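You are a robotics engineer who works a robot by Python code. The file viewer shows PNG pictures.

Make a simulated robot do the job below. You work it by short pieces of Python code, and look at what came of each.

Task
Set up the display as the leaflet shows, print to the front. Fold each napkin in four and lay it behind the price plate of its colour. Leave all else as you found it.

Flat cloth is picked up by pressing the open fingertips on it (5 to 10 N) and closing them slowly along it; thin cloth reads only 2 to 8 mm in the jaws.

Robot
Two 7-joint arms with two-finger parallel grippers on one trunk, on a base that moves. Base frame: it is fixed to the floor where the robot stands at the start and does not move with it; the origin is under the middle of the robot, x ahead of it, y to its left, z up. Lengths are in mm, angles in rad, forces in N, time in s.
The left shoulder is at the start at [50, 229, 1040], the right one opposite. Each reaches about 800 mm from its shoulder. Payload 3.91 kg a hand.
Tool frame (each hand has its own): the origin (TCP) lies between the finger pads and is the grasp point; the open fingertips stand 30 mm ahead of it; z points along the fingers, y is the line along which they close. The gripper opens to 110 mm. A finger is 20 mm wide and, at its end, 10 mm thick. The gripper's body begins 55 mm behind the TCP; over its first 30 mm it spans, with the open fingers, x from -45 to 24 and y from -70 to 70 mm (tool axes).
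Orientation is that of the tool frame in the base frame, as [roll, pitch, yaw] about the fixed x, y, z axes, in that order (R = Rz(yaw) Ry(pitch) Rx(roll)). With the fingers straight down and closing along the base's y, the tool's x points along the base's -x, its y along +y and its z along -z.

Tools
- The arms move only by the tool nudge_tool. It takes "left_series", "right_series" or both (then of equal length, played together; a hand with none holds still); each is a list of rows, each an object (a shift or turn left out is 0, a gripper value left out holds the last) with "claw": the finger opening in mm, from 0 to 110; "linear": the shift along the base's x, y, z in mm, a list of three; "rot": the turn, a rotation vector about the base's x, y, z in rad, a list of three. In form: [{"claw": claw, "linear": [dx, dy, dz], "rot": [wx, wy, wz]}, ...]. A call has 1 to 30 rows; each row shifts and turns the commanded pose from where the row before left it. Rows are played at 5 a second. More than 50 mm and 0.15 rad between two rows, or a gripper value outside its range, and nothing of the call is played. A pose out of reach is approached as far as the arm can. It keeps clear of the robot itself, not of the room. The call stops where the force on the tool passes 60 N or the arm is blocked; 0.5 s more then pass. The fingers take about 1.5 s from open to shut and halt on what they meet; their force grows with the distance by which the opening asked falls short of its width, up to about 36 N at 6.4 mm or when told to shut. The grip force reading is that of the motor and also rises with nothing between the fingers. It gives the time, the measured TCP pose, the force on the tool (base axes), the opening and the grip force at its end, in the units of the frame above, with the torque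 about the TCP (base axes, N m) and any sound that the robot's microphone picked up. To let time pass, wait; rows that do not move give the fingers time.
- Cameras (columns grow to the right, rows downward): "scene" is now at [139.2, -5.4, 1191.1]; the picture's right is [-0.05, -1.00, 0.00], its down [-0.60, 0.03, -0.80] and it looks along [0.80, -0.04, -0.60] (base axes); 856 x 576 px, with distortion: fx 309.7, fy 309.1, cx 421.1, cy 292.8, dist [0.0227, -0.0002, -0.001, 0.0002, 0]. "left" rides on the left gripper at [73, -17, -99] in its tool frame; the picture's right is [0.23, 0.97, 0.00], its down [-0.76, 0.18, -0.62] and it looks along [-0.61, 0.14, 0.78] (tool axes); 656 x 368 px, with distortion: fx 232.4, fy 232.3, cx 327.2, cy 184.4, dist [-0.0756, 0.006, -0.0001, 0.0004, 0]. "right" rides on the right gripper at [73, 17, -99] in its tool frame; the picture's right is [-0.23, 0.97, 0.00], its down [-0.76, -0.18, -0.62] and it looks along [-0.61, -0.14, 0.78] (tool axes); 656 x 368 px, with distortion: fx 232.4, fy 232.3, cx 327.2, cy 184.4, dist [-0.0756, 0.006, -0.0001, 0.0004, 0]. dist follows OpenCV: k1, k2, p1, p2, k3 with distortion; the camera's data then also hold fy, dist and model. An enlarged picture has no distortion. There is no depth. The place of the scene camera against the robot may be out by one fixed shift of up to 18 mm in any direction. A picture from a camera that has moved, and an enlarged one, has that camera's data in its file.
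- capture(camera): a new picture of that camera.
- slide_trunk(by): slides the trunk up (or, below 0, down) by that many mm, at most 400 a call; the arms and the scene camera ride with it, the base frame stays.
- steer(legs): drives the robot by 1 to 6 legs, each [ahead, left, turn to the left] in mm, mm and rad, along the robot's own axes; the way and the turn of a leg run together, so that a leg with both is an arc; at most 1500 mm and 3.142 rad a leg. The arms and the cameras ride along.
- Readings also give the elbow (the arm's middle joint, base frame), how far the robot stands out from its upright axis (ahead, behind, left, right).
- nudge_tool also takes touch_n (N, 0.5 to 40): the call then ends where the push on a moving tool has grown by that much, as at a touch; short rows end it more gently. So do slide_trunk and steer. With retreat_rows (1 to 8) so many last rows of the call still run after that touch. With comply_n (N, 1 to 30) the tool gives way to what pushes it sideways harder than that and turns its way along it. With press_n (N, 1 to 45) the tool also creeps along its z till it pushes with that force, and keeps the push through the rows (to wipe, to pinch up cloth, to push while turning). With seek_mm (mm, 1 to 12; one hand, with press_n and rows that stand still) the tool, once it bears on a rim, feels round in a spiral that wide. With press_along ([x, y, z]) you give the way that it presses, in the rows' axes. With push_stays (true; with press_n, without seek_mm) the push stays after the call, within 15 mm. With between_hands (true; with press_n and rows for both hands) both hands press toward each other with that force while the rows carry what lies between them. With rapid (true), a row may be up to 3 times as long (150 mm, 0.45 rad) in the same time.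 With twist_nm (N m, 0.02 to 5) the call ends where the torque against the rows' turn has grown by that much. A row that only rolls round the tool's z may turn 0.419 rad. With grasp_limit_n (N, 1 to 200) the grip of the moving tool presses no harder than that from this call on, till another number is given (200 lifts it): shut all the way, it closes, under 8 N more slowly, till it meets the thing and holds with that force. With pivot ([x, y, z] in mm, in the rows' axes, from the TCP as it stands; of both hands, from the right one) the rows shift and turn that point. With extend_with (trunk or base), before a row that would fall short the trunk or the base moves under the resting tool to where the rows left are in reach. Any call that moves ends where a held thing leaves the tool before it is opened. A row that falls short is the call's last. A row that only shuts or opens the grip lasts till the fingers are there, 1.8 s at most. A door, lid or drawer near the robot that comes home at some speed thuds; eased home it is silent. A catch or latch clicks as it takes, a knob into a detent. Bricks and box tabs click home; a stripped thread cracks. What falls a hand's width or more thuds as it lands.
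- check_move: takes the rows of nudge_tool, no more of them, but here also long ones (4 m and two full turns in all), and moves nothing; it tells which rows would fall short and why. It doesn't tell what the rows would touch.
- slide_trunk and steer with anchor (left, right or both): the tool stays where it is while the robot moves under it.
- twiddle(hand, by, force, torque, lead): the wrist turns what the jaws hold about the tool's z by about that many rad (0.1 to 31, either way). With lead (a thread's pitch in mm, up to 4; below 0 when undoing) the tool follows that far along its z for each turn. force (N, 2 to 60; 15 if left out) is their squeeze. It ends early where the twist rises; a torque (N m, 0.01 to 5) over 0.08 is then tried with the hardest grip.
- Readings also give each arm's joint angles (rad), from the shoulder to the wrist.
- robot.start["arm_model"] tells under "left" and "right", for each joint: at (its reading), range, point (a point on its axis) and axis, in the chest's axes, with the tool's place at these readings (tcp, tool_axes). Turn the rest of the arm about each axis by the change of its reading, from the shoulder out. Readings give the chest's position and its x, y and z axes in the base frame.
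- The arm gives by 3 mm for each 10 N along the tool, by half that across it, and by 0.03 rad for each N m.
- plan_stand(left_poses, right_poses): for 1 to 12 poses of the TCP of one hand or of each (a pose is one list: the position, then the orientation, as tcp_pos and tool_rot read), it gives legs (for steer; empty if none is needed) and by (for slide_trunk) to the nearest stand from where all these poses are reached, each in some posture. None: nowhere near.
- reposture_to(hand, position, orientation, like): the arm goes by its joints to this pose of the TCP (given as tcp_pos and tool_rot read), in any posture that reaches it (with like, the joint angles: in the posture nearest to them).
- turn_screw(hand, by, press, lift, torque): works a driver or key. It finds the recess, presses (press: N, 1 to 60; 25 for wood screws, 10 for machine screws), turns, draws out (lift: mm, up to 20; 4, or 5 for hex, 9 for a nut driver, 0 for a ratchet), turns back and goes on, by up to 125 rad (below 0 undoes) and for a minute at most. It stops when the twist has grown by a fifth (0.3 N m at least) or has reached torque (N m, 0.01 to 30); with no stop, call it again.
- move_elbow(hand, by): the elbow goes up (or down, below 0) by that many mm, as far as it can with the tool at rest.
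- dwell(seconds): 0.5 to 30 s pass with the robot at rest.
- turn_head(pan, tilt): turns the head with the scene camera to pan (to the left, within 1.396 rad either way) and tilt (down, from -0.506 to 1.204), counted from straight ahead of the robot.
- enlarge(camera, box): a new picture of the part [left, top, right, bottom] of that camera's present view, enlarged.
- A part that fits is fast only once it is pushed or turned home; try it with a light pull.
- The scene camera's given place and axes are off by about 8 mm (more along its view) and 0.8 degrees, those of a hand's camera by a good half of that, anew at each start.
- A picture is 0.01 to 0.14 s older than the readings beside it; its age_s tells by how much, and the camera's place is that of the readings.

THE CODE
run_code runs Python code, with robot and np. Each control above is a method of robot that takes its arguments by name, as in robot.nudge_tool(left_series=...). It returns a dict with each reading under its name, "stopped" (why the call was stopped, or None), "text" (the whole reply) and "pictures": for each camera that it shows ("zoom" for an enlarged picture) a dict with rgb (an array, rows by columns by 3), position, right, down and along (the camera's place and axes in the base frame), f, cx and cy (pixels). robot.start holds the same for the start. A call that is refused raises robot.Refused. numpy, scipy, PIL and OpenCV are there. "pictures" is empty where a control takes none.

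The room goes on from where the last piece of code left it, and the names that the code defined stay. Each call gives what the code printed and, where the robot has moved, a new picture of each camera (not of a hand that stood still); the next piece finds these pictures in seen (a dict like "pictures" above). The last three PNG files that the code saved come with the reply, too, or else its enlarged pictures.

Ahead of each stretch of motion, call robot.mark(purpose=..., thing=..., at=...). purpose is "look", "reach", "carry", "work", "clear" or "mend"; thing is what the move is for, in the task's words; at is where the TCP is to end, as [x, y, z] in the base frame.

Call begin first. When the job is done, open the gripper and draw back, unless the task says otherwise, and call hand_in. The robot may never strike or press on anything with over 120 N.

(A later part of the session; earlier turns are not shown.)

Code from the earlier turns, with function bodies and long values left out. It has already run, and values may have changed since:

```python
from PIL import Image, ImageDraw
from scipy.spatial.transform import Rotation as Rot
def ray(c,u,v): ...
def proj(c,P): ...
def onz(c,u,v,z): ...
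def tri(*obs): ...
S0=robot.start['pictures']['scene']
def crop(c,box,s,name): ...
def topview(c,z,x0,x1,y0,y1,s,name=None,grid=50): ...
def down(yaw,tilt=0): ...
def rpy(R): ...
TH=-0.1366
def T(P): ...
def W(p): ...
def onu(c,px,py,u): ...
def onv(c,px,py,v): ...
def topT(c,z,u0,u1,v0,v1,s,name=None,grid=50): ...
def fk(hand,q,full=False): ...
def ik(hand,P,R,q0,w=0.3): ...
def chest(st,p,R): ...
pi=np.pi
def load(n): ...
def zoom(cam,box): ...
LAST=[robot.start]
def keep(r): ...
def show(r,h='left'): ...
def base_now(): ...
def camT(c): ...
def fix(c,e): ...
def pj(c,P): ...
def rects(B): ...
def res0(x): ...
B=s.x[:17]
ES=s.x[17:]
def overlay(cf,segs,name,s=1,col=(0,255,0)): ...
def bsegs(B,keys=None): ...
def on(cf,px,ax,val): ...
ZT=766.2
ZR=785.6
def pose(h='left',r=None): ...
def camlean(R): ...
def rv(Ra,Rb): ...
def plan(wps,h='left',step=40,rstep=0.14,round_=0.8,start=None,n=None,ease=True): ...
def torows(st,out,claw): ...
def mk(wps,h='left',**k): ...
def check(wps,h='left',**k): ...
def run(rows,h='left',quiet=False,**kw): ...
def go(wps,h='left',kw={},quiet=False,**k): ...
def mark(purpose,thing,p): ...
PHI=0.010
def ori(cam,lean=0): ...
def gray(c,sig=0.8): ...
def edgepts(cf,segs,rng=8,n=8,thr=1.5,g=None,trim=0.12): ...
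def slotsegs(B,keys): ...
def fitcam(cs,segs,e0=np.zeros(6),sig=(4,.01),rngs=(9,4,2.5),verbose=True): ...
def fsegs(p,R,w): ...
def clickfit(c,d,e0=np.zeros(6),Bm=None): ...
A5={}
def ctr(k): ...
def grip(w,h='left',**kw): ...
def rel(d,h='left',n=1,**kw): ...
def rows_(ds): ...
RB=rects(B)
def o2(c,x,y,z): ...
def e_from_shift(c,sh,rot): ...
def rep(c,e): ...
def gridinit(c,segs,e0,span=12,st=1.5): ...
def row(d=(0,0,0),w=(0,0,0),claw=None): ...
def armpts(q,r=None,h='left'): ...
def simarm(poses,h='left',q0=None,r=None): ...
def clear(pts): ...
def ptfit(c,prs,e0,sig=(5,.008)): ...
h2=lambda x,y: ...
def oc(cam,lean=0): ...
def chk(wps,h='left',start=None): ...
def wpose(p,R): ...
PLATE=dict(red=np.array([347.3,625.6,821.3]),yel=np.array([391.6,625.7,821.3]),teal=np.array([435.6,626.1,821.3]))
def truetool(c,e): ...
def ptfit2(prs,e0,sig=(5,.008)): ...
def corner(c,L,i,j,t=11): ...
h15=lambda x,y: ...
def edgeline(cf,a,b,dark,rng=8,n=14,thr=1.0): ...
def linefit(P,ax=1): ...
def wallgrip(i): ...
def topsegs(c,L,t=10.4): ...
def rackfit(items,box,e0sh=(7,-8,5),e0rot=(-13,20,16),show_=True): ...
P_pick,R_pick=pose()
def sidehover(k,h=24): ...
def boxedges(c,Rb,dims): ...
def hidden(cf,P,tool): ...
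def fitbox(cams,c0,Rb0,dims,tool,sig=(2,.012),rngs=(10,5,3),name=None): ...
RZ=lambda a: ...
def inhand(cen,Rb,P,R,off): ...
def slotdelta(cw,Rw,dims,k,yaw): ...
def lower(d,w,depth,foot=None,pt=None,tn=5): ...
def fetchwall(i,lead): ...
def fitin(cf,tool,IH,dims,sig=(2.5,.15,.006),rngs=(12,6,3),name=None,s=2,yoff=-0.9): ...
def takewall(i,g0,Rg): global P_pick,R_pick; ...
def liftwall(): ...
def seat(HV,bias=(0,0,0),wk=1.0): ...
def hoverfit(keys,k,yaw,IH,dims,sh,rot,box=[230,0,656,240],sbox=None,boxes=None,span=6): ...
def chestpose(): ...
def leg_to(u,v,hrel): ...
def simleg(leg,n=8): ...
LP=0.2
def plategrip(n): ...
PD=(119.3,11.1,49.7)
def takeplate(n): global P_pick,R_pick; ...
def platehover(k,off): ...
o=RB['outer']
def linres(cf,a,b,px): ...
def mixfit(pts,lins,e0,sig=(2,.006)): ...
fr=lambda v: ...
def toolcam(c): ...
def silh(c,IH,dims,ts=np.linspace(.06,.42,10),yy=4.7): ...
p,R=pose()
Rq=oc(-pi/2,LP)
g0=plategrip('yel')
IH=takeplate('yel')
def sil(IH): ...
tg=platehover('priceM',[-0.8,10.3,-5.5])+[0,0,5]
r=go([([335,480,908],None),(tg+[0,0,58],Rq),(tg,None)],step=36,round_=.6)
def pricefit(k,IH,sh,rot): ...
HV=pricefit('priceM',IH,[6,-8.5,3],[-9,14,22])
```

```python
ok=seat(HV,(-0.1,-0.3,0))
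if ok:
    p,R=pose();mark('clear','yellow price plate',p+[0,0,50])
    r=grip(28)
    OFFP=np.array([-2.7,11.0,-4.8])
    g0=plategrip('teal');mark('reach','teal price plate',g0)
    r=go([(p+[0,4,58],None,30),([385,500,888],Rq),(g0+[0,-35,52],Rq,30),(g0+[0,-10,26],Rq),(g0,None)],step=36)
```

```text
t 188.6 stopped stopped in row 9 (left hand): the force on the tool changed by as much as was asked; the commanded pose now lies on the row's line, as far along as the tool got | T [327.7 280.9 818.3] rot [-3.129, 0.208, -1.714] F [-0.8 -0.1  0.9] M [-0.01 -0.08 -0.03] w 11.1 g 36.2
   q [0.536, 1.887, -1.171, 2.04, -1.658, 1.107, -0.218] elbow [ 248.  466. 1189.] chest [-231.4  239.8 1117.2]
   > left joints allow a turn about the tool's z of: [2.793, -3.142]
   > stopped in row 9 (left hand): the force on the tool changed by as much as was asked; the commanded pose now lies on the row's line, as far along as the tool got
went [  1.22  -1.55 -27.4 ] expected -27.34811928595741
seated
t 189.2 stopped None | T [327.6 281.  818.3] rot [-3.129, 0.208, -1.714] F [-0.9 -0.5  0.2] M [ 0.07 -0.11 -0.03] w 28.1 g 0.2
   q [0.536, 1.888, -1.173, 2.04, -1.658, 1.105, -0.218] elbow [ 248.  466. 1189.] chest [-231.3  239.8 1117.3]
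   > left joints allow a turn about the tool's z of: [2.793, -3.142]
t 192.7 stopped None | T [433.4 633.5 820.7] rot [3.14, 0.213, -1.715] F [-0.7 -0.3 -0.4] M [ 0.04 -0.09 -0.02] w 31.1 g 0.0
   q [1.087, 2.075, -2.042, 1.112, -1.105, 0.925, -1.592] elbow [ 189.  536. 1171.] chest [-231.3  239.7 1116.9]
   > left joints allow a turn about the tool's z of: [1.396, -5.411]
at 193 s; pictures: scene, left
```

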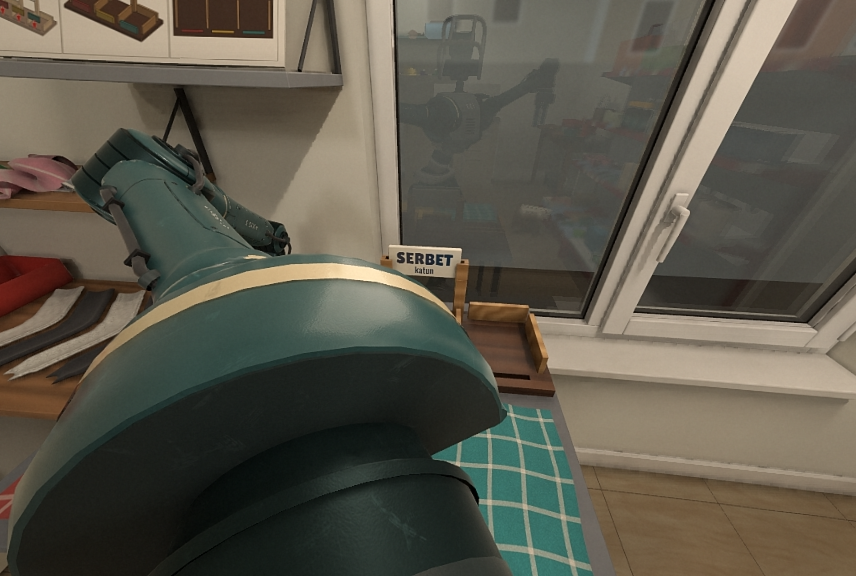

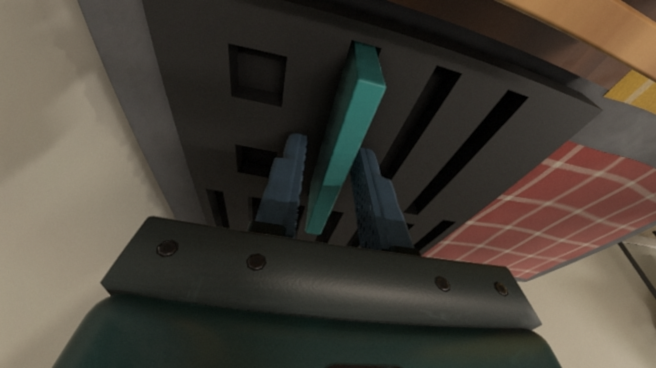

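```python
r=grip(0);P_pick,R_pick=pose();IH=inhand(PLATE['teal']-[0,0,24.0],RZ(pi/2+PHI),P_pick,R_pick,OFFP)
tg=platehover('priceR',[0.8,9.0,-7.0])+[0,0,3];mark('carry','teal price plate',tg-[0,0,25])
r=go([(P_pick+[0,0,30],None),(P_pick+[-5,0,84],None)],step=20,round_=.5);assert not r['stopped']
r=go([([345,470,908],None),(tg+[0,0,62],Rq),(tg,None)],step=40,round_=.5)
s2_=sil(IH)
HV=pricefit('priceR',IH,[5,-8,4],[-8,18,20])
cs=fix(zoom('scene',[470,330,570,400]),ES);overlay(cs,[(e_[0],e_[1]) for e_ in boxedges(HV['cw'],HV['Rw'],PD)]+bsegs(B,['priceR']),'c.png')
```

```text
t 193.4 stopped None | T [432.8 633.7 820.8] rot [3.141, 0.213, -1.714] F [-2.3 -0.1 -0.3] M [ 0.07 -0.03  0.02] w 10.9 g 36.0
   q [1.086, 2.079, -2.04, 1.117, -1.107, 0.922, -1.588] elbow [ 188.  536. 1172.] chest [-231.4  239.8 1116.8]
   > left joints allow a turn about the tool's z of: [1.396, -5.411]
t 195.2 stopped None | T [428.1 633.4 904.2] rot [-3.138, 0.215, -1.714] F [-0.7 -0.2 -0.9] M [ 0.04 -0.08 -0.03] w 10.9 g 35.6
   q [0.918, 2.229, -1.778, 1.222, -1.121, 1.063, -1.592] elbow [ 161.  542. 1219.] chest [-231.2  239.8 1116.8]
   > left joints allow a turn about the tool's z of: [1.396, -5.585]
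t 199.0 stopped None | T [331.7 114.5 842.6] rot [-3.138, 0.204, -1.716] F [-1.  -0.2 -0.6] M [ 0.02 -0.13 -0.03] w 10.9 g 35.5
   q [0.517, 1.264, -0.599, 1.792, -1.866, 1.773, -0.098] elbow [ 286.  373. 1034.] chest [-231.2  239.7 1116.6]
   > left joints allow a turn about the tool's z of: [2.793, -3.142]
top edge vs model [-0.8 -0.8 -0.8 -0.8 -0.8 -0.8 -0.9] mean -0.8 slope -0.002
fit n 66 med res px 0.15236943732287012 e [-2.72 -2.53 -8.76] [ 1.52 29.51  2.54]
cam shift in T [ 4.24 -7.59  3.86] rot [-6.96 19.96 20.8 ]
true [329.89 104.67 849.53] told-true [ 1.8  9.9 -6.9] rot err [-9. 15. 12.]
in-hand fit n 25 med 0.95 x [ 0.88  0.02  0.79 -0.29  0.04]
foot to slot [ -0.22  -0.68 -10.81] turn [  7.5 -11.    7.6]
front edge yaw 0.0103 41 0.02
plate edge yaw -0.0013 42 0.01 turn 0.0116
at 199 s; pictures: scene, left, a.png, b.png, c.png
```

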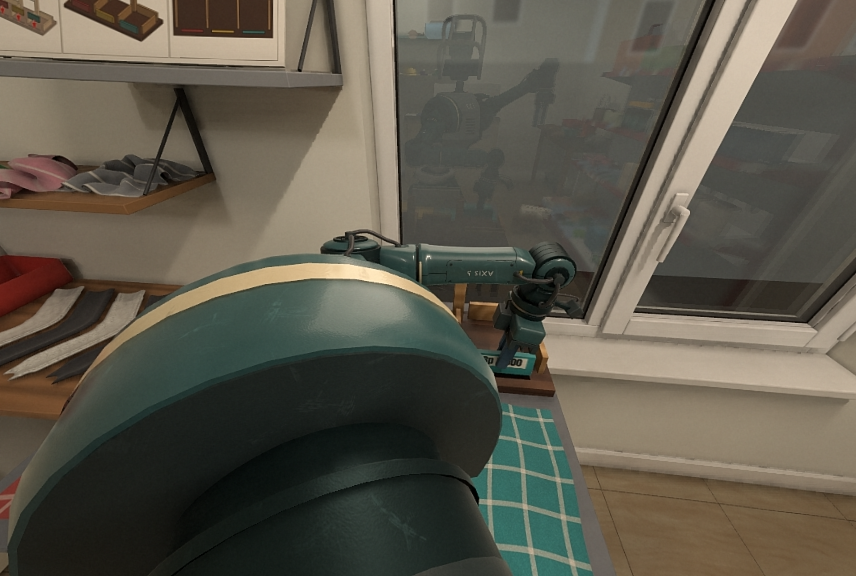

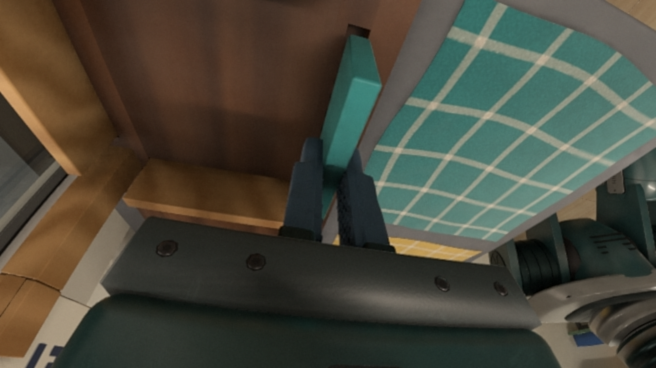

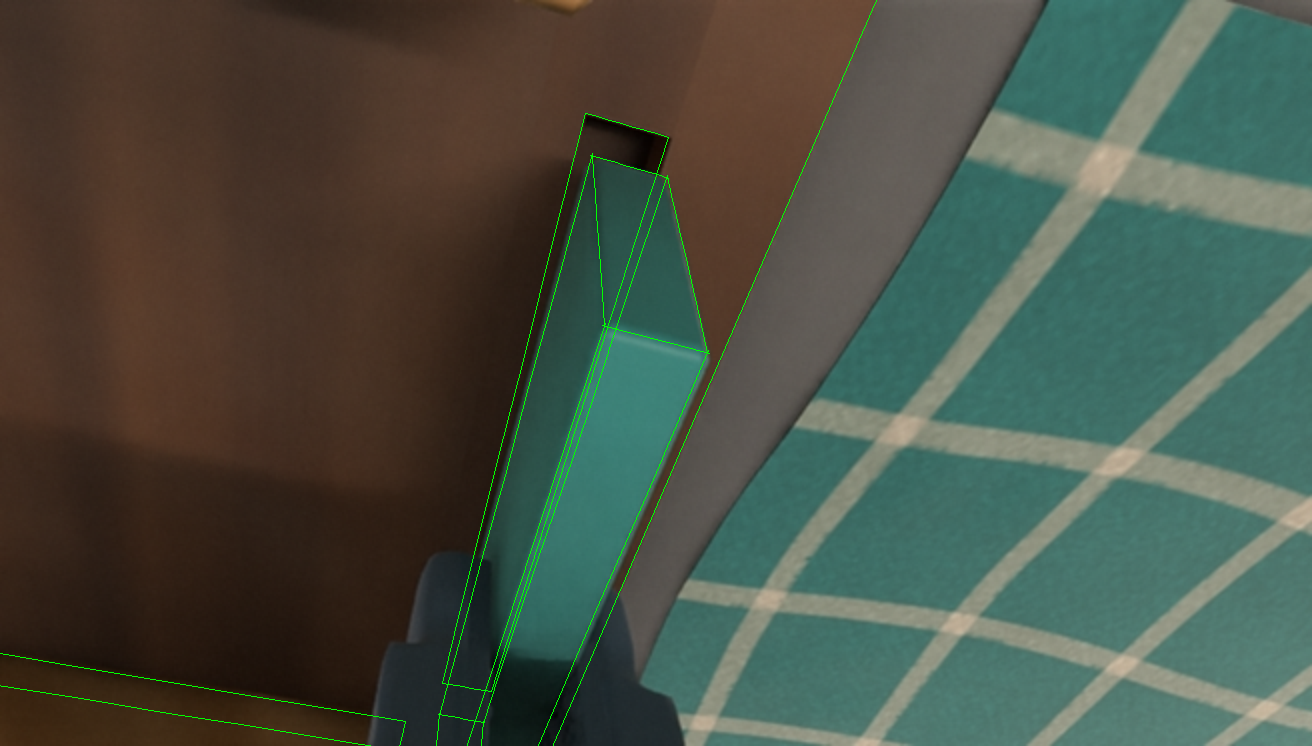

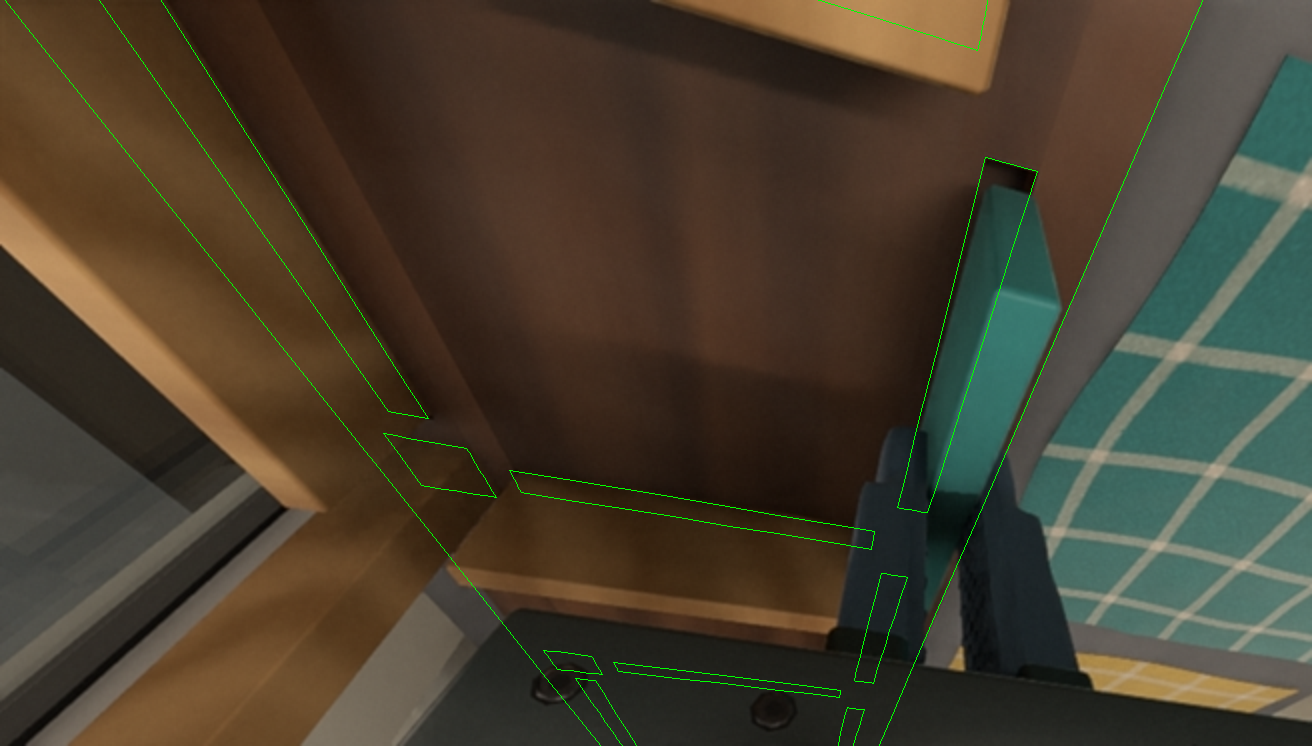

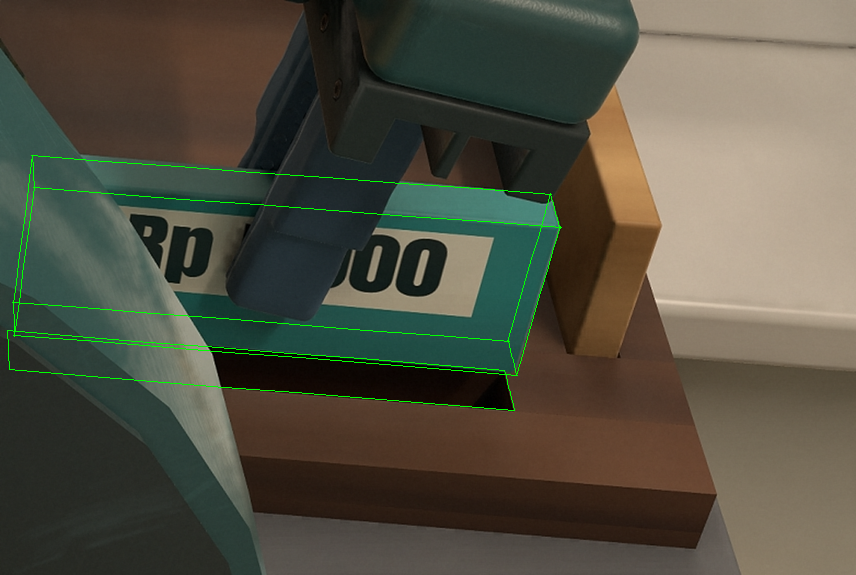

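```python
HV['w']=np.array([.006,-.009,.009])
ok=seat(HV,(-0.1,-0.3,0))
if ok:
    p,R=pose();mark('clear','teal price plate',p+[0,0,50]);r=grip(28)
c5s=fix(A5['s'],ES)
print('camera housing',[(on(c5s,x,0,485.5+17)-[485.5,595.6,912.5]).round() for x in [(737,95),(697,149),(636,110),(670,28)]])
for nm,c_,zz in [('a.png',fix(S0,ES),ZT+1)]:
    topview(c_,zz,-20,330,-20,900,1.4,nm)
```

```text
t 201.2 stopped stopped in row 9 (left hand): the force on the tool changed by as much as was asked; the commanded pose now lies on the row's line, as far along as the tool got | T [330.4 113.2 817.7] rot [-3.122, 0.213, -1.704] F [-0.9  0.4  1.2] M [-0.03 -0.07  0.01] w 10.9 g 36.1
   q [0.492, 1.234, -0.63, 1.772, -1.92, 1.733, -0.084] elbow [ 283.  370. 1024.] chest [-231.4  239.9 1116.5]
   > left joints allow a turn about the tool's z of: [2.967, -3.142]
   > stopped in row 9 (left hand): the force on the tool changed by as much as was asked; the commanded pose now lies on the row's line, as far along as the tool got
went [ -1.34  -1.29 -24.9 ] expected -24.805619167069267
seated
t 201.8 stopped None | T [330.2 113.3 817.6] rot [-3.122, 0.211, -1.704] F [-1.  -0.3 -0.3] M [ 0.05 -0.11 -0.02] w 27.9 g 0.1
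   q [0.492, 1.234, -0.63, 1.772, -1.92, 1.733, -0.084] elbow [ 283.  370. 1024.] chest [-231.3  239.8 1116.6]
   > left joints allow a turn about the tool's z of: [2.967, -3.142]
camera housing [array([ 17., -95., 115.]), array([ 17., -81.,  98.]), array([ 17., -63., 109.]), array([ 17., -76., 133.])]
at 202 s; pictures: scene, left, a.png
```

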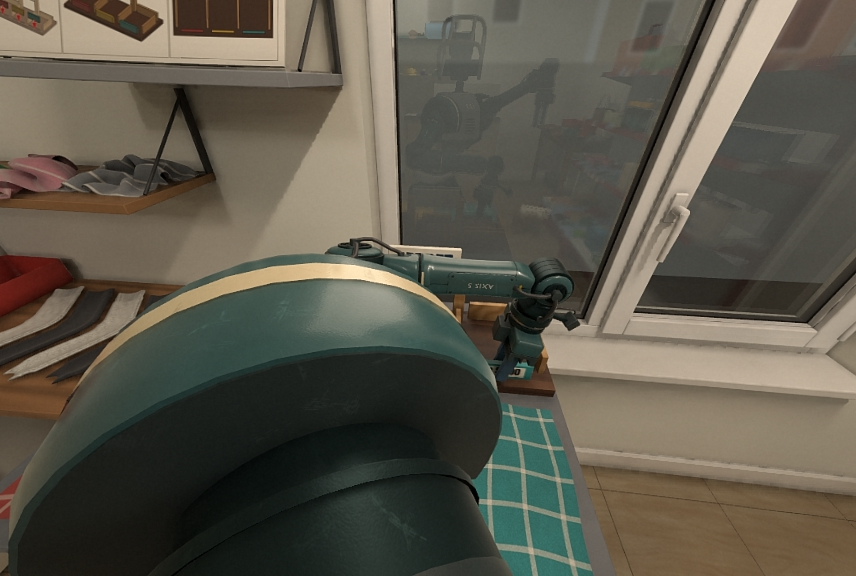

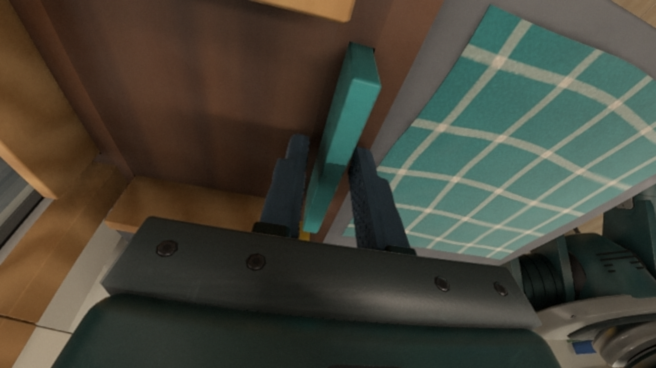

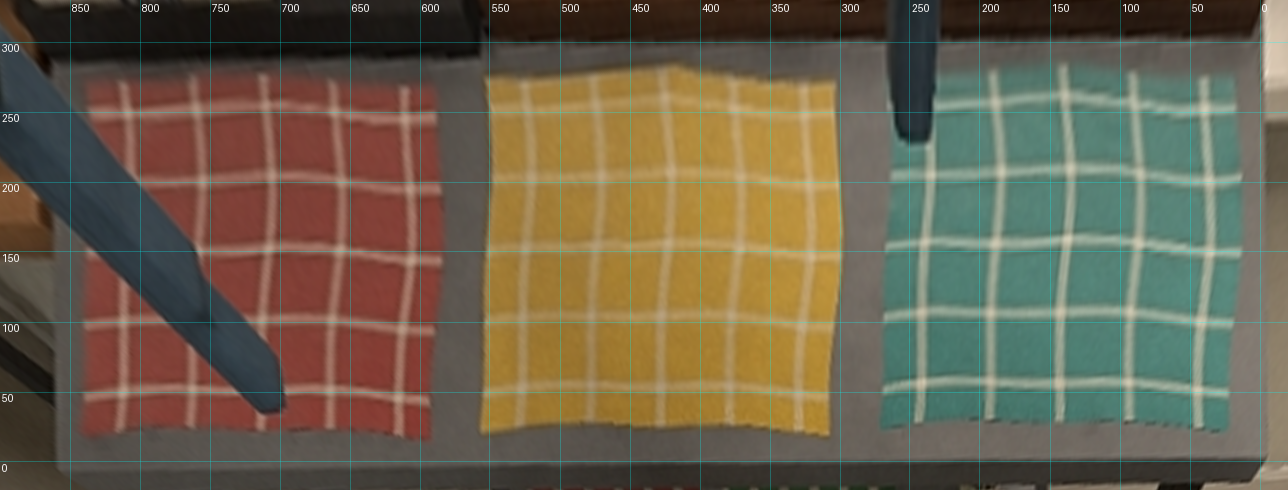

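```python
h0=chestpose()[2]-TH;cpos=T(LAST[0]['chest position'])*[1,1,0]
tgL=cpos+RZ(h0)@[390,190,0]+[0,0,900];print(h0,tgL)
wp=[(p+[0,0,58],None,30),(tgL,ori(-pi/2+h0,.15),50)];print(chk(wp))
r=go(wp,step=40)
leg=leg_to(-236,243,0.0);print(leg);simleg(leg,4)
assert 0.9<leg[2]<1.3
mark('reach','teal napkin',[154,240,796])
r=keep(robot.steer(legs=[leg]));show(r);show(r,'right')
r=keep(robot.turn_head(pan=0.0,tilt=0.68));print(chestpose()[2]-TH)
```

```text
-1.0988476226211243 [115.22 -21.15 900.  ]
every row is in reach
t 204.6 stopped None | T [115.5 -21.2 900. ] rot [3.136, 0.155, -2.795] F [-0.4  0.2  0.1] M [-0.03 -0.05  0.  ] w 49.4 g 0.0
   q [1.349, 0.799, -1.41, 2.056, -1.751, 1.791, -0.326] elbow [ 283.  193. 1069.] chest [-231.3  239.8 1116.6]
   > left joints allow a turn about the tool's z of: [2.618, -3.316]
[-5.943419357757425, 0.2657680324596934, 1.0988476226211246]
base [-231.  240.] -1.1 left [115. -21. 900.] right [-144. -169. 1116.]
base [-232.  241.] -0.82 left [172.  84. 900.] right [ -38. -129. 1116.]
base [-233.  242.] -0.55 left [199. 201. 900.] right [  54.  -61. 1116.]
base [-235.  243.] -0.27 left [193. 320. 900.] right [ 125.   29. 1116.]
base [-236.  243.] 0.0 left [154. 433. 900.] right [ 168.  134. 1116.]
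t 207.8 stopped None | T [152.5 436.4 899.8] rot [3.136, 0.154, -1.686] F [-0.5 -0.8  0.2] M [ 0.1  -0.06 -0.02] w 49.4 g 0.0
   q [1.347, 0.799, -1.41, 2.056, -1.752, 1.791, -0.325] elbow [  35.  683. 1069.] chest [-235.8  242.8 1116.4]
t 207.8 stopped None | T [ 168.7  137.7 1115.9] rot [-3.14, -0.011, 3.016] F [ 0.3 -0.4  0.6] M [0.04 0.03 0.  ] w 110.0 g 0.1
   q [2.114, 0.567, -1.639, 1.756, -1.07, 1.712, -1.936] elbow [  52. -133. 1256.] chest [-235.8  242.8 1116.4]
0.009255755841817676
at 210 s; pictures: scene, right, left
```

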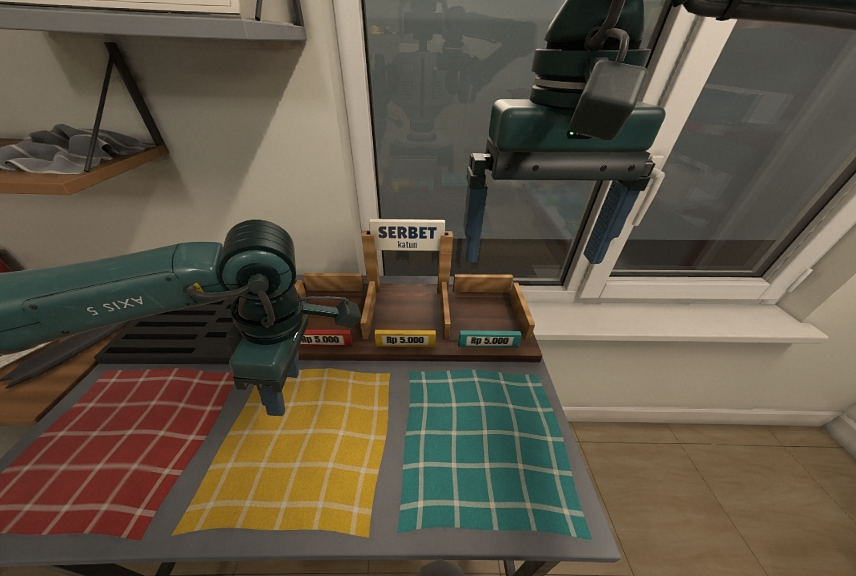

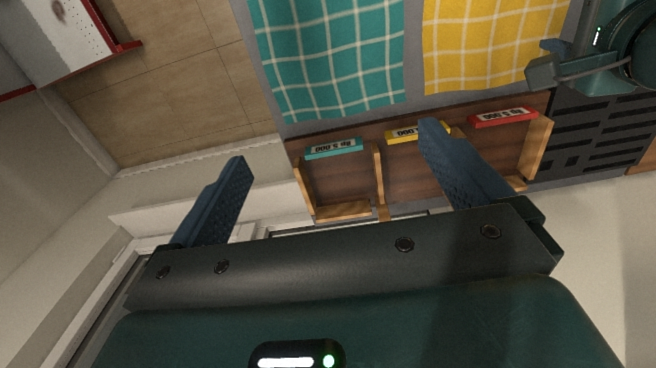

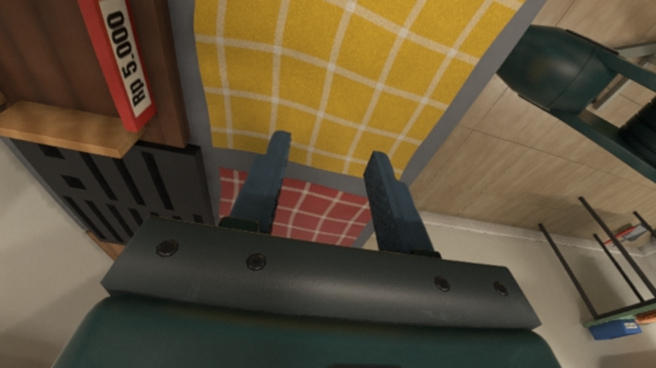

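```python
S5=seen['scene'];D1=zoom('scene',[280,205,550,375]);N1=zoom('scene',[380,355,620,555])
def partsegs():
    out=[]
    for k in ['side0','side1','side2','side3','backL','backR','priceL','priceM','priceR']:
        d=PD if k.startswith('price') else (139.5,11.1,58.7);c=ctr(k)+[0,0,-14+d[2]/2]
        out+=[(e[0],e[1]) for e in boxedges(c,RZ(PHI+(0 if k.startswith('side') else pi/2)),d) if min(e[0][2],e[1][2])>800]
    return out
overlay(fix(D1,ES),partsegs()+bsegs(B,['outer']),'a.png',2)
topview(fix(N1,ES),ZT+1.5,0,320,-20,310,3,'b.png')
Image.fromarray(N1['rgb']).save('c.png')
```

```text
at 210 s; pictures: a.png, b.png, c.png
```

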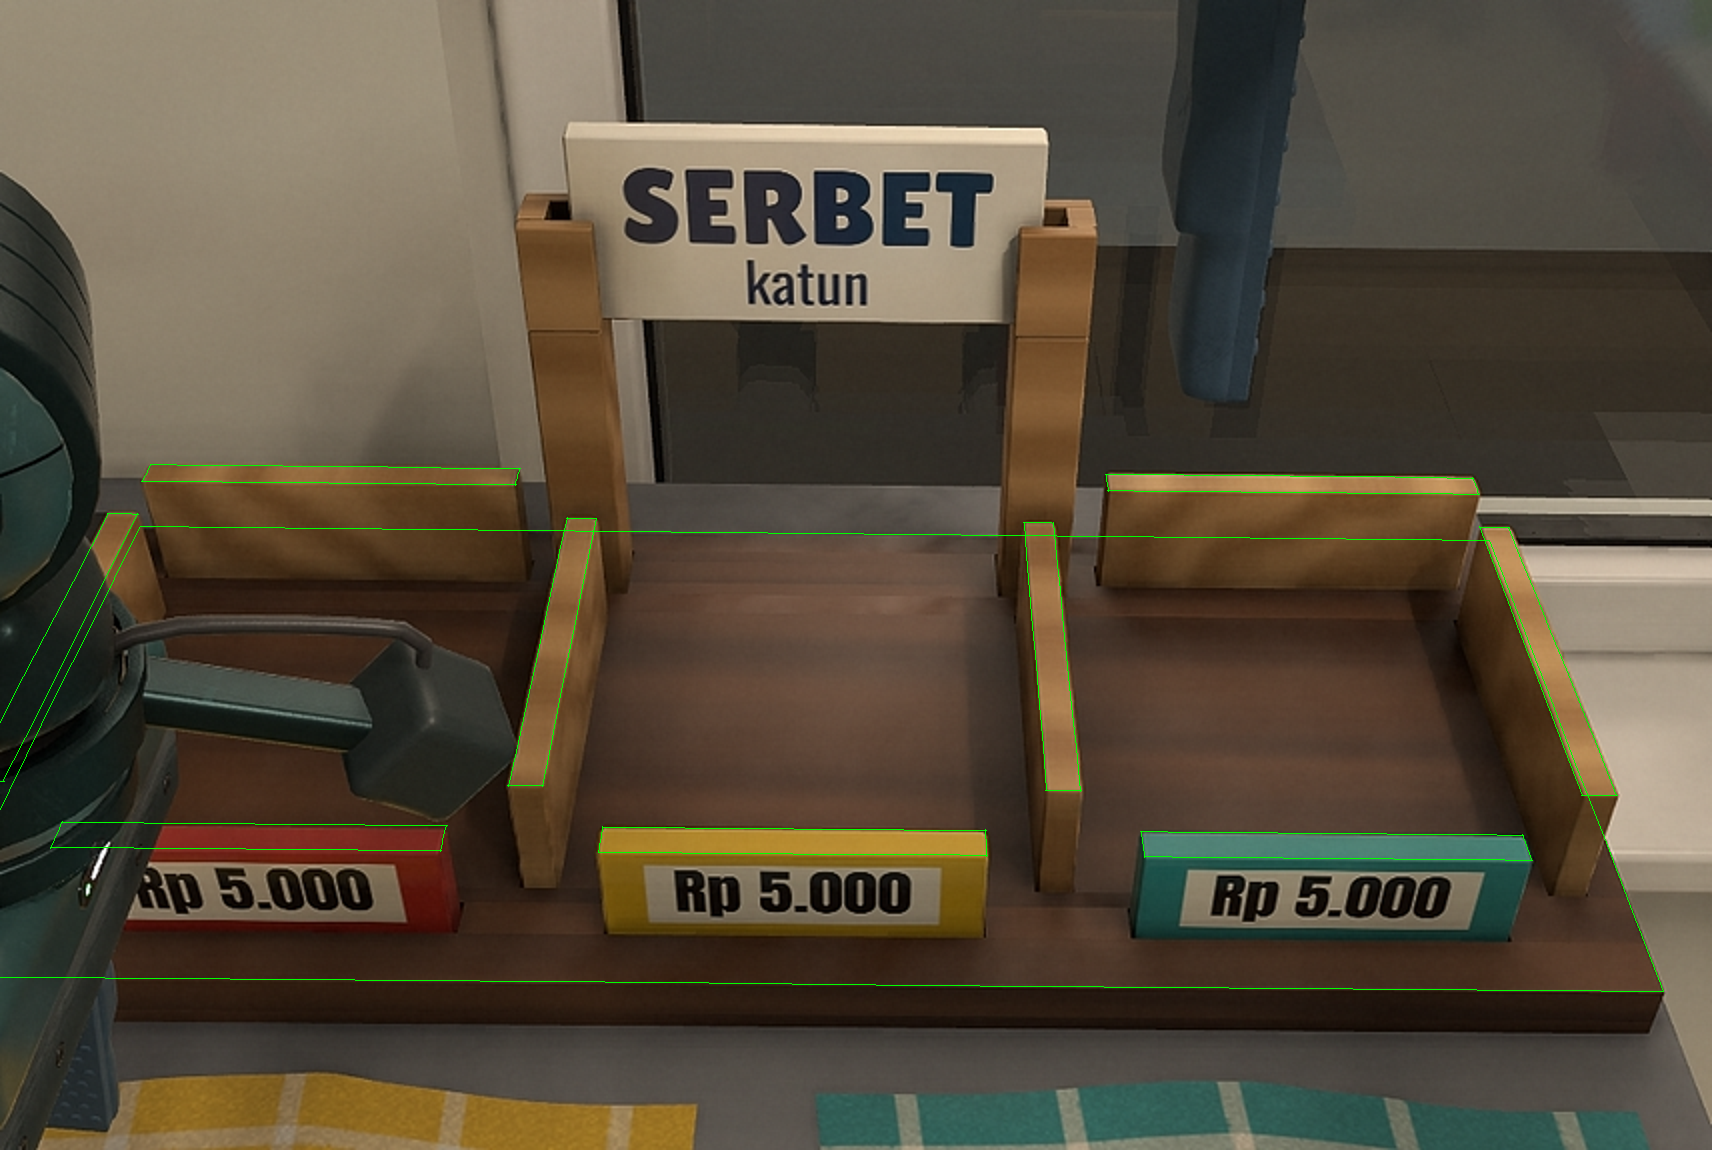

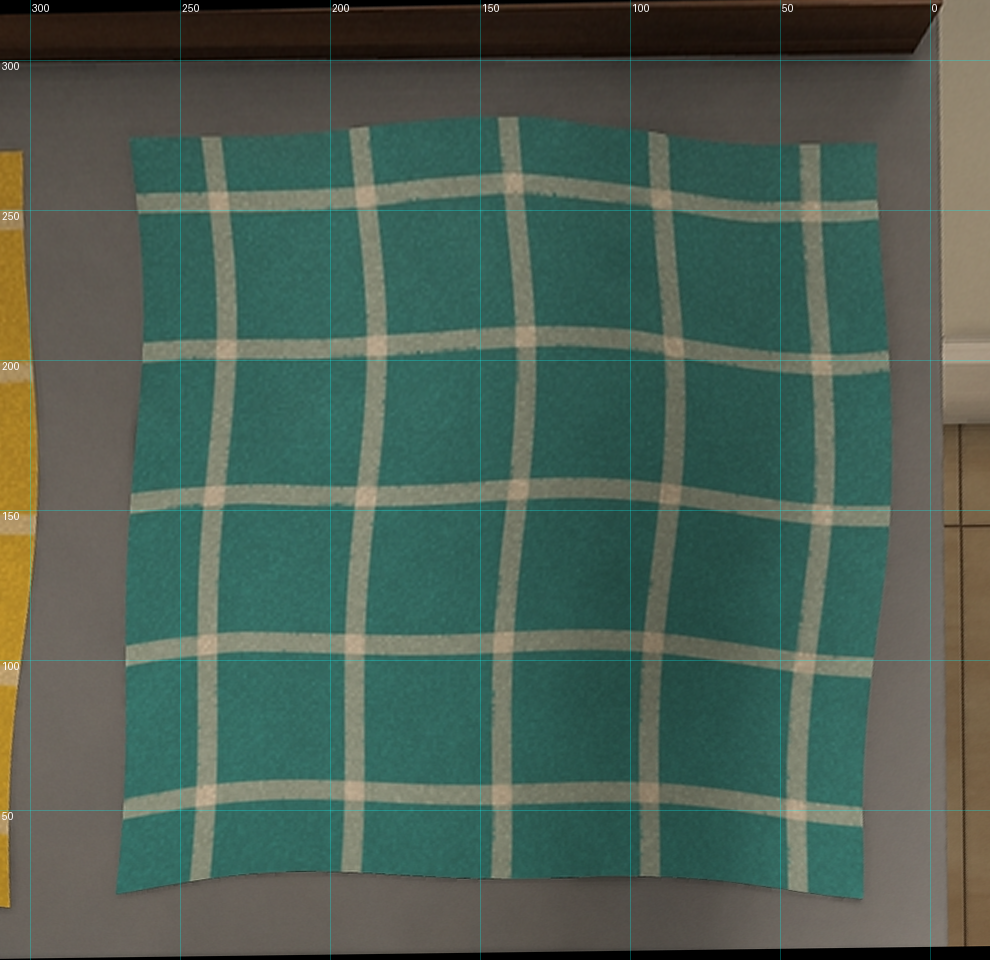

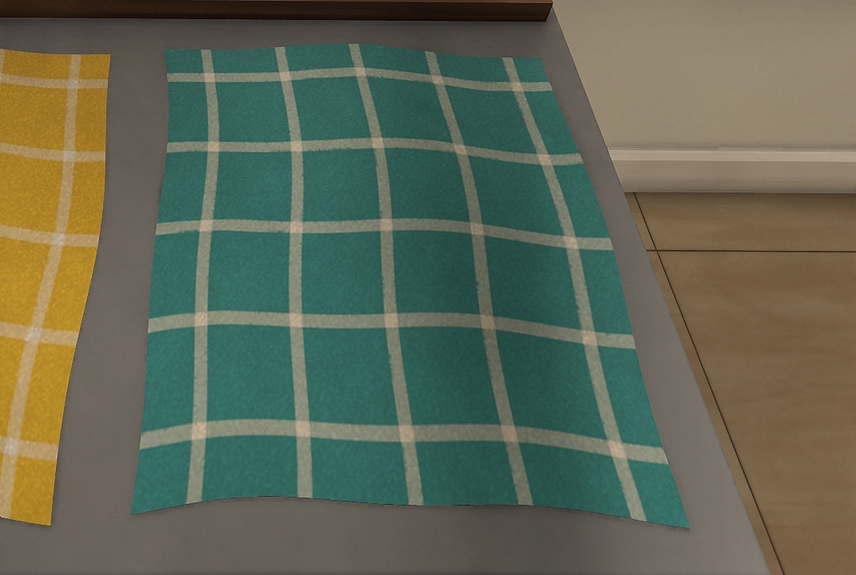

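```python
ZL=zoom('left',[0,0,330,200]);ZRr=zoom('right',[240,0,580,230]);ZF=zoom('right',[130,100,560,290])
Image.fromarray(ZL['rgb']).resize((1312,746),Image.BICUBIC).save('a.png');Image.fromarray(ZRr['rgb']).resize((1312,746),Image.BICUBIC).save('b.png')
p,R=pose('right');overlay(fix(ZF,np.zeros(6)),fsegs(p,R,110),'c.png',2)
```

```text
at 210 s; pictures: a.png, b.png, c.png
```

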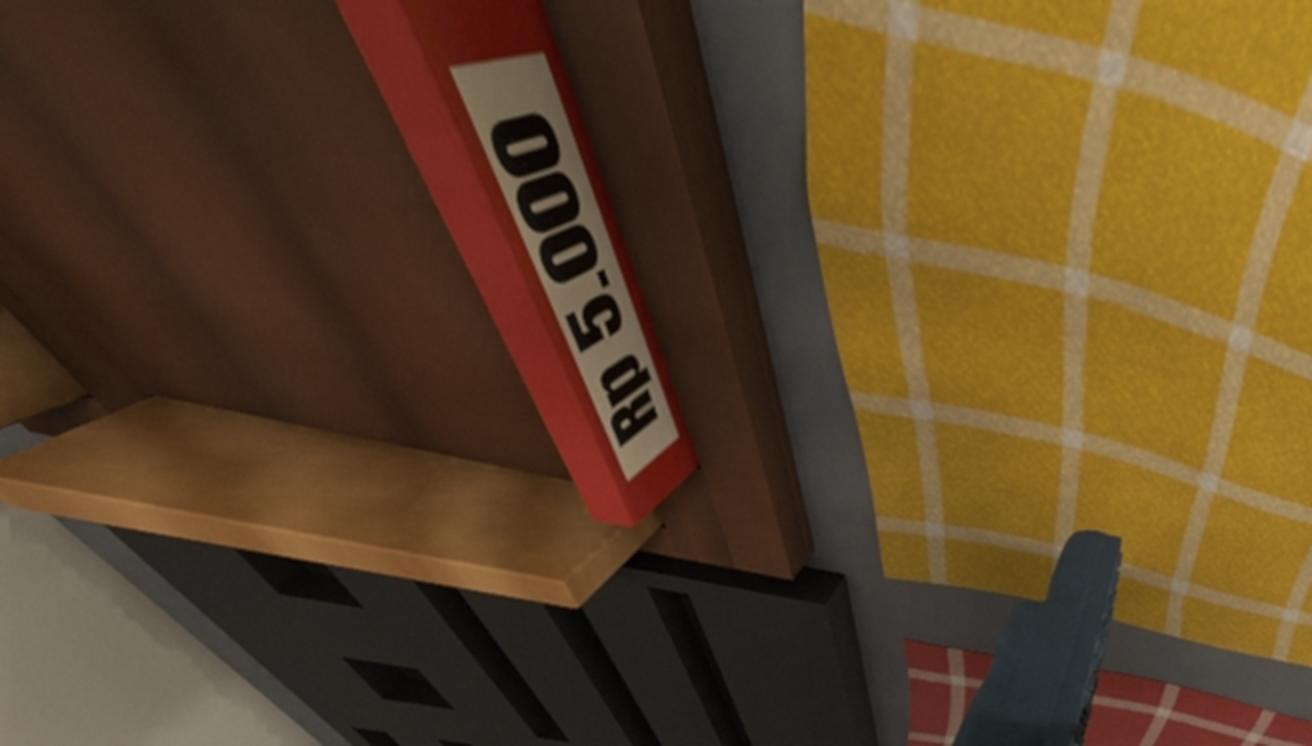

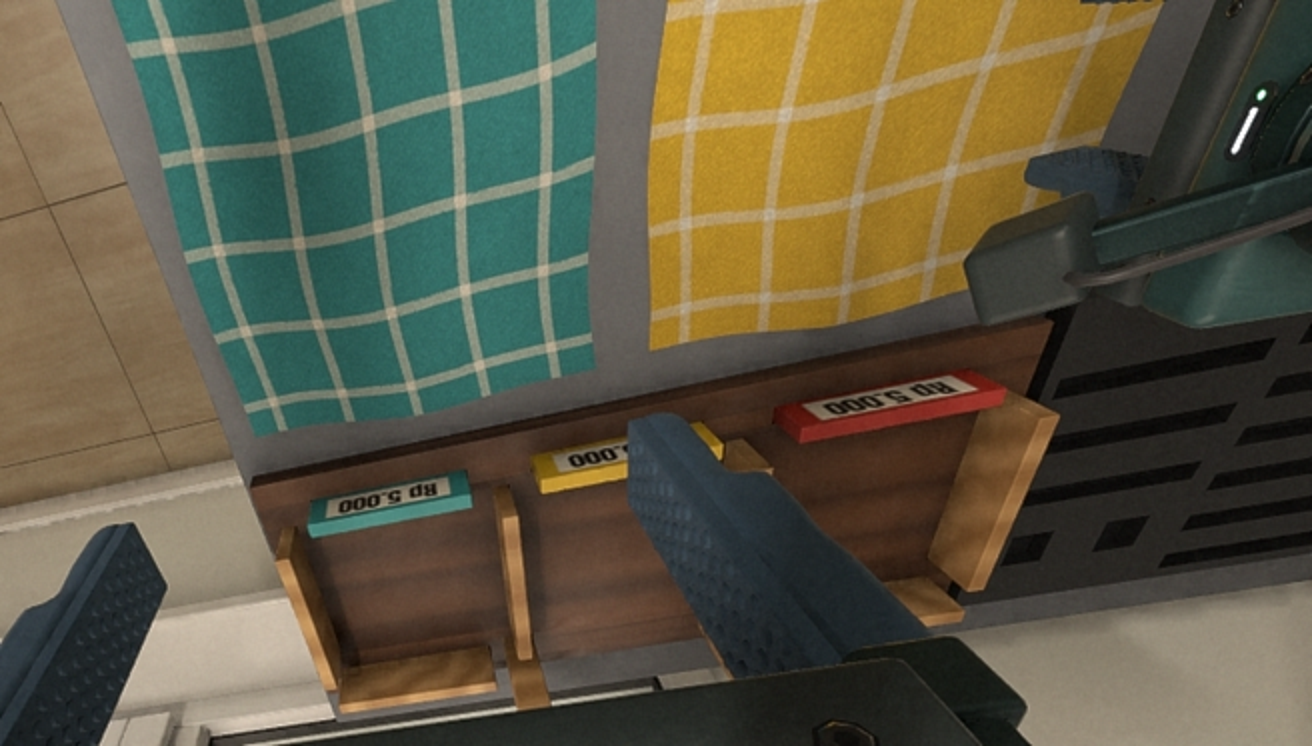

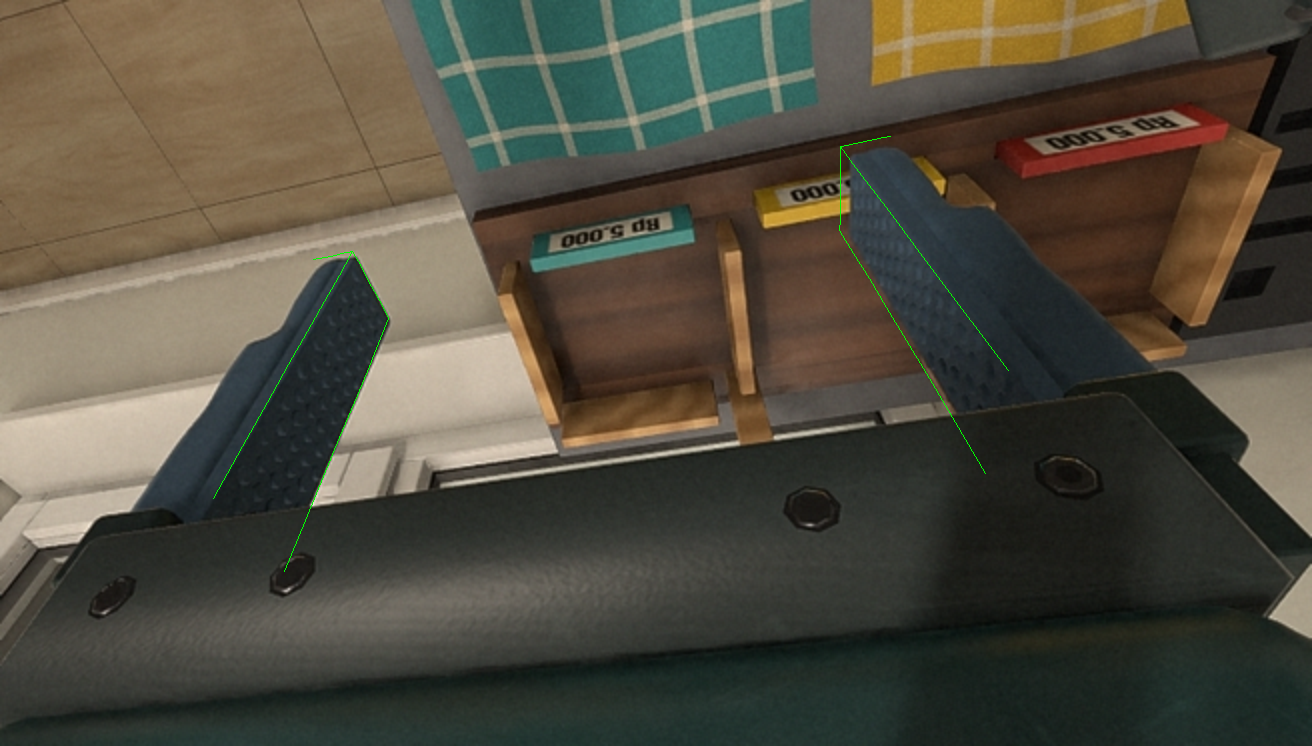

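```python
def topc(k,i,j):
    d=PD if k.startswith('price') else (139.5,11.1,58.7);c=ctr(k)+[0,0,-14+d[2]]
    du,dv=(d[0],d[1]) if k.startswith('side') else (d[1],d[0])
    return c+RZ(PHI)@[i*du/2,j*dv/2,0]
eL=ptfit2([(ZL,o['FL'],h2(794,580)),(ZL,topc('priceL',-1,1),h2(631,528)),(ZL,topc('priceL',1,1),h2(592,520)),(ZL,topc('side0',-1,1),h2(577,610)),(ZL,topc('side0',-1,-1),h2(562,579)),(ZL,RB['side0']['BR'],h2(157,396)),(ZL,RB['priceL']['FL'],h2(700,467)),(ZL,[499.9,581.1,ZR],h2(233,549)),(ZL,[471.2,609.1,ZR],h2(363,607))],e_from_shift(ZL,[6,-8,4],[-10,12,20]),sig=(6,.01))
p,R=pose();pt,Rt=truetool(ZL,eL);print('left told-true',(p-pt).round(1),'rot err',(rv(R,Rt)*1000).round())
eR=ptfit2([(ZRr,o['FR'],h2(250,487)),(ZRr,o['FL'],h2(1054,319)),(ZRr,topc('priceR',1,-1),h2(311,538)),(ZRr,topc('priceR',1,1),h2(472,506)),(ZRr,topc('priceL',1,-1),h2(799,445)),(ZRr,topc('priceL',1,1),h2(1004,404)),(ZRr,topc('side0',-1,1),h2(1060,416)),(ZRr,topc('side0',1,1),h2(984,590)),(ZRr,topc('side3',-1,-1),h2(276,561)),(ZRr,topc('backR',1,-1),h2(339,712)),(ZRr,topc('backR',1,1),h2(497,691)),(ZRr,[272.5,17.7,ZT+1.5],h2(256,438)),(ZRr,[274,266.5,ZT+1.5],h2(596,370)),(ZRr,[148.5,36,ZT+1.5],h2(197,156)),(ZRr,[155,239,ZT+1.5],h2(545,62))],e_from_shift(ZRr,[0,-6,5],[0,0,8]),sig=(8,.012))
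cf=fix(ZRr,eR);p0c,R0c=camT(ZRr);Rc=np.stack([cf['right'],cf['down'],cf['along']],1);p,R=pose('right')
ptR=cf['position']+Rc@R0c.T@(p-p0c);print('right told-true',(p-ptR).round(1),'rot err',(rv(R0c,Rc)*1000).round())
```

```text
pt rms 1.47
cam shift in T [ 2.02 -3.39  6.27] rot [-12.97   7.07   5.79]
left told-true [ 1.5  5.8 -8.7] rot err [-14.   1.  -2.]
pt rms 9.01
cam shift in T [ 16.73 -48.76 -28.23] rot [ 71.54 -27.52  58.74]
right told-true [-20.1  37.3  27. ] rot err [ 72. -28.  59.]
at 210 s; pictures: none, as the robot has not moved
```

```python
eR=ptfit2([(ZRr,o['FR'],h2(250,487)),(ZRr,o['FL'],h2(1054,319)),(ZRr,topc('priceR',1,-1),h2(311,538)),(ZRr,topc('priceR',1,1),h2(472,506)),(ZRr,topc('priceL',1,-1),h2(799,445)),(ZRr,topc('priceL',1,1),h2(1004,404)),(ZRr,topc('side0',-1,1),h2(1060,416)),(ZRr,topc('side0',1,1),h2(984,590)),(ZRr,topc('side3',-1,-1),h2(276,561)),(ZRr,topc('backR',1,-1),h2(339,712)),(ZRr,topc('backR',1,1),h2(497,691)),(ZRr,[272.5,17.7,ZT+1.5],h2(256,438)),(ZRr,[274,266.5,ZT+1.5],h2(596,370)),(ZRr,[148.5,36,ZT+1.5],h2(219,252)),(ZRr,[155,239,ZT+1.5],h2(545,179)),(ZRr,[99.5,42,ZT+1.5],h2(197,156)),(ZRr,[105.5,241,ZT+1.5],h2(545,62))],e_from_shift(ZRr,[0,-6,5],[0,0,8]),sig=(8,.012))
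cf=fix(ZRr,eR);p0c,R0c=camT(ZRr);Rc=np.stack([cf['right'],cf['down'],cf['along']],1);p,R=pose('right')
ptR=cf['position']+Rc@R0c.T@(p-p0c);print('right told-true',(p-ptR).round(1),'rot err',(rv(R0c,Rc)*1000).round())
def mk2(wl,wr,**k):
    n=max(len(plan(wl,'left',**k)[1]),len(plan(wr,'right',**k)[1]))
    return mk(wl,'left',n=n,**k),mk(wr,'right',n=n,**k)
def run2(L,R,**kw):
    for i in range(0,len(L),30):
        r=keep(robot.nudge_tool(left_series=L[i:i+30],right_series=R[i:i+30],**kw))
        if r['stopped']: break
    show(r,'left');show(r,'right');return r
def chk2(L,R): return robot.check_move(left_series=L[:30],right_series=R[:30])['text'][:600]
def ori0(cam,lean=0): return RZ(-PHI)@ori(cam,lean)
def attip(tip,R): return np.array(tip,float)-R[:,2]*30
OL=np.array([1.0,6.0,-8.0]);OR_=np.array([0,4.0,-6.0])
RL=ori0(-pi/2,-.15);RR=ori0(pi/2,-.15);print(RL[:,2],RR[:,2])
tl=attip([152.5,238,ZT+25],RL)+OL;tr=attip([148,42,ZT+25],RR)+OR_
L,R_=mk2([(tl+[0,40,45],RL,50),(tl,RL,50)],[(tr+[0,0,110],ori0(1.9,-.1),60),(tr,RR,50)],step=40)
print(len(L),chk2(L,R_))
```

```text
pt rms 0.95
cam shift in T [-2.17 -0.91  7.61] rot [-10.78  -5.43   0.17]
right told-true [ 1.6  2.  -8.2] rot err [-11.  -5.   0.]
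[ 0.   -0.15 -0.99] [ 0.    0.15 -0.99]
14 every row is in reach
at 210 s; pictures: scene
```

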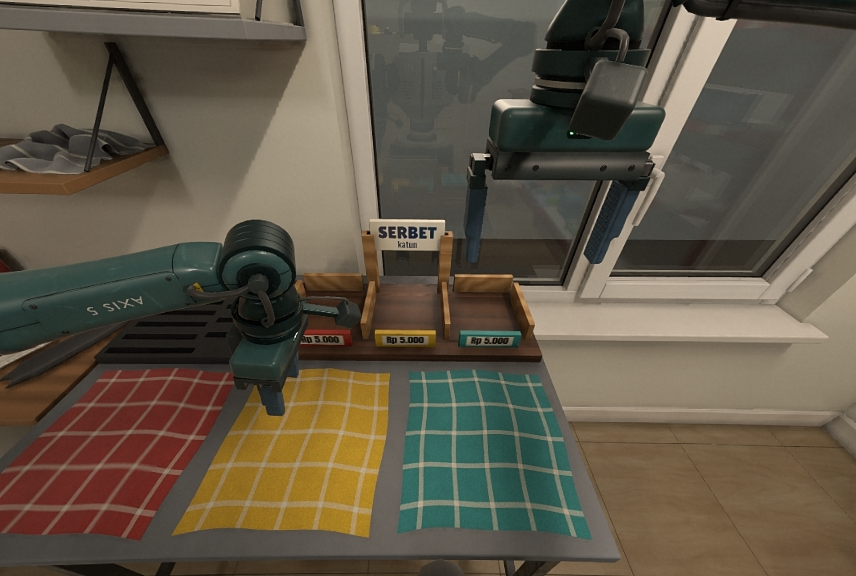

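```python
OL=np.array([1.5,5.8,-8.5]);OR_=np.array([1.5,2.5,-8.0])
tl=attip([152.5,238,ZT+14],RL)+OL;tr=attip([148,42,ZT+14],RR)+OR_
L,R_=mk2([(tl+[0,30,45],RL,50),(tl,RL,50)],[(tr+[0,0,110],ori0(1.9,-.1),60),(tr,RR,50)],step=36)
mark('reach','teal napkin',tl)
r=run2(L,R_)
N2=zoom('scene',[380,355,620,555]);ZL2=zoom('left',[150,0,520,230]);ZR2=zoom('right',[136,0,506,230])
```

```text
t 212.7 stopped None | T [153.5 247.7 801.6] rot [3.14, -0.15, -1.707] F [0.3 0.2 0.1] M [-0.04  0.04 -0.01] w 49.4 g 0.1
   q [1.131, 0.368, -1.47, 1.787, -1.953, 1.449, -0.188] elbow [ 81. 568. 990.] chest [-235.9  242.9 1114.2]
   > left joints allow a turn about the tool's z of: [2.793, -3.665]
   > right joints allow a turn about the tool's z of: [3.491, -2.443]
t 212.7 stopped None | T [149.6  39.7 801.5] rot [-3.139, -0.147, 1.436] F [0.  0.  0.4] M [-0.02 -0.01  0.01] w 49.6 g 0.2
   q [1.672, 0.929, -2.129, 2.026, -1.656, 0.988, -0.485] elbow [  18. -222. 1124.] chest [-235.9  242.9 1114.2]
   > left joints allow a turn about the tool's z of: [2.793, -3.665]
   > right joints allow a turn about the tool's z of: [3.491, -2.443]
at 213 s; pictures: scene, right, left, 311_zoom.png, 312_zoom.png, 313_zoom.png
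```

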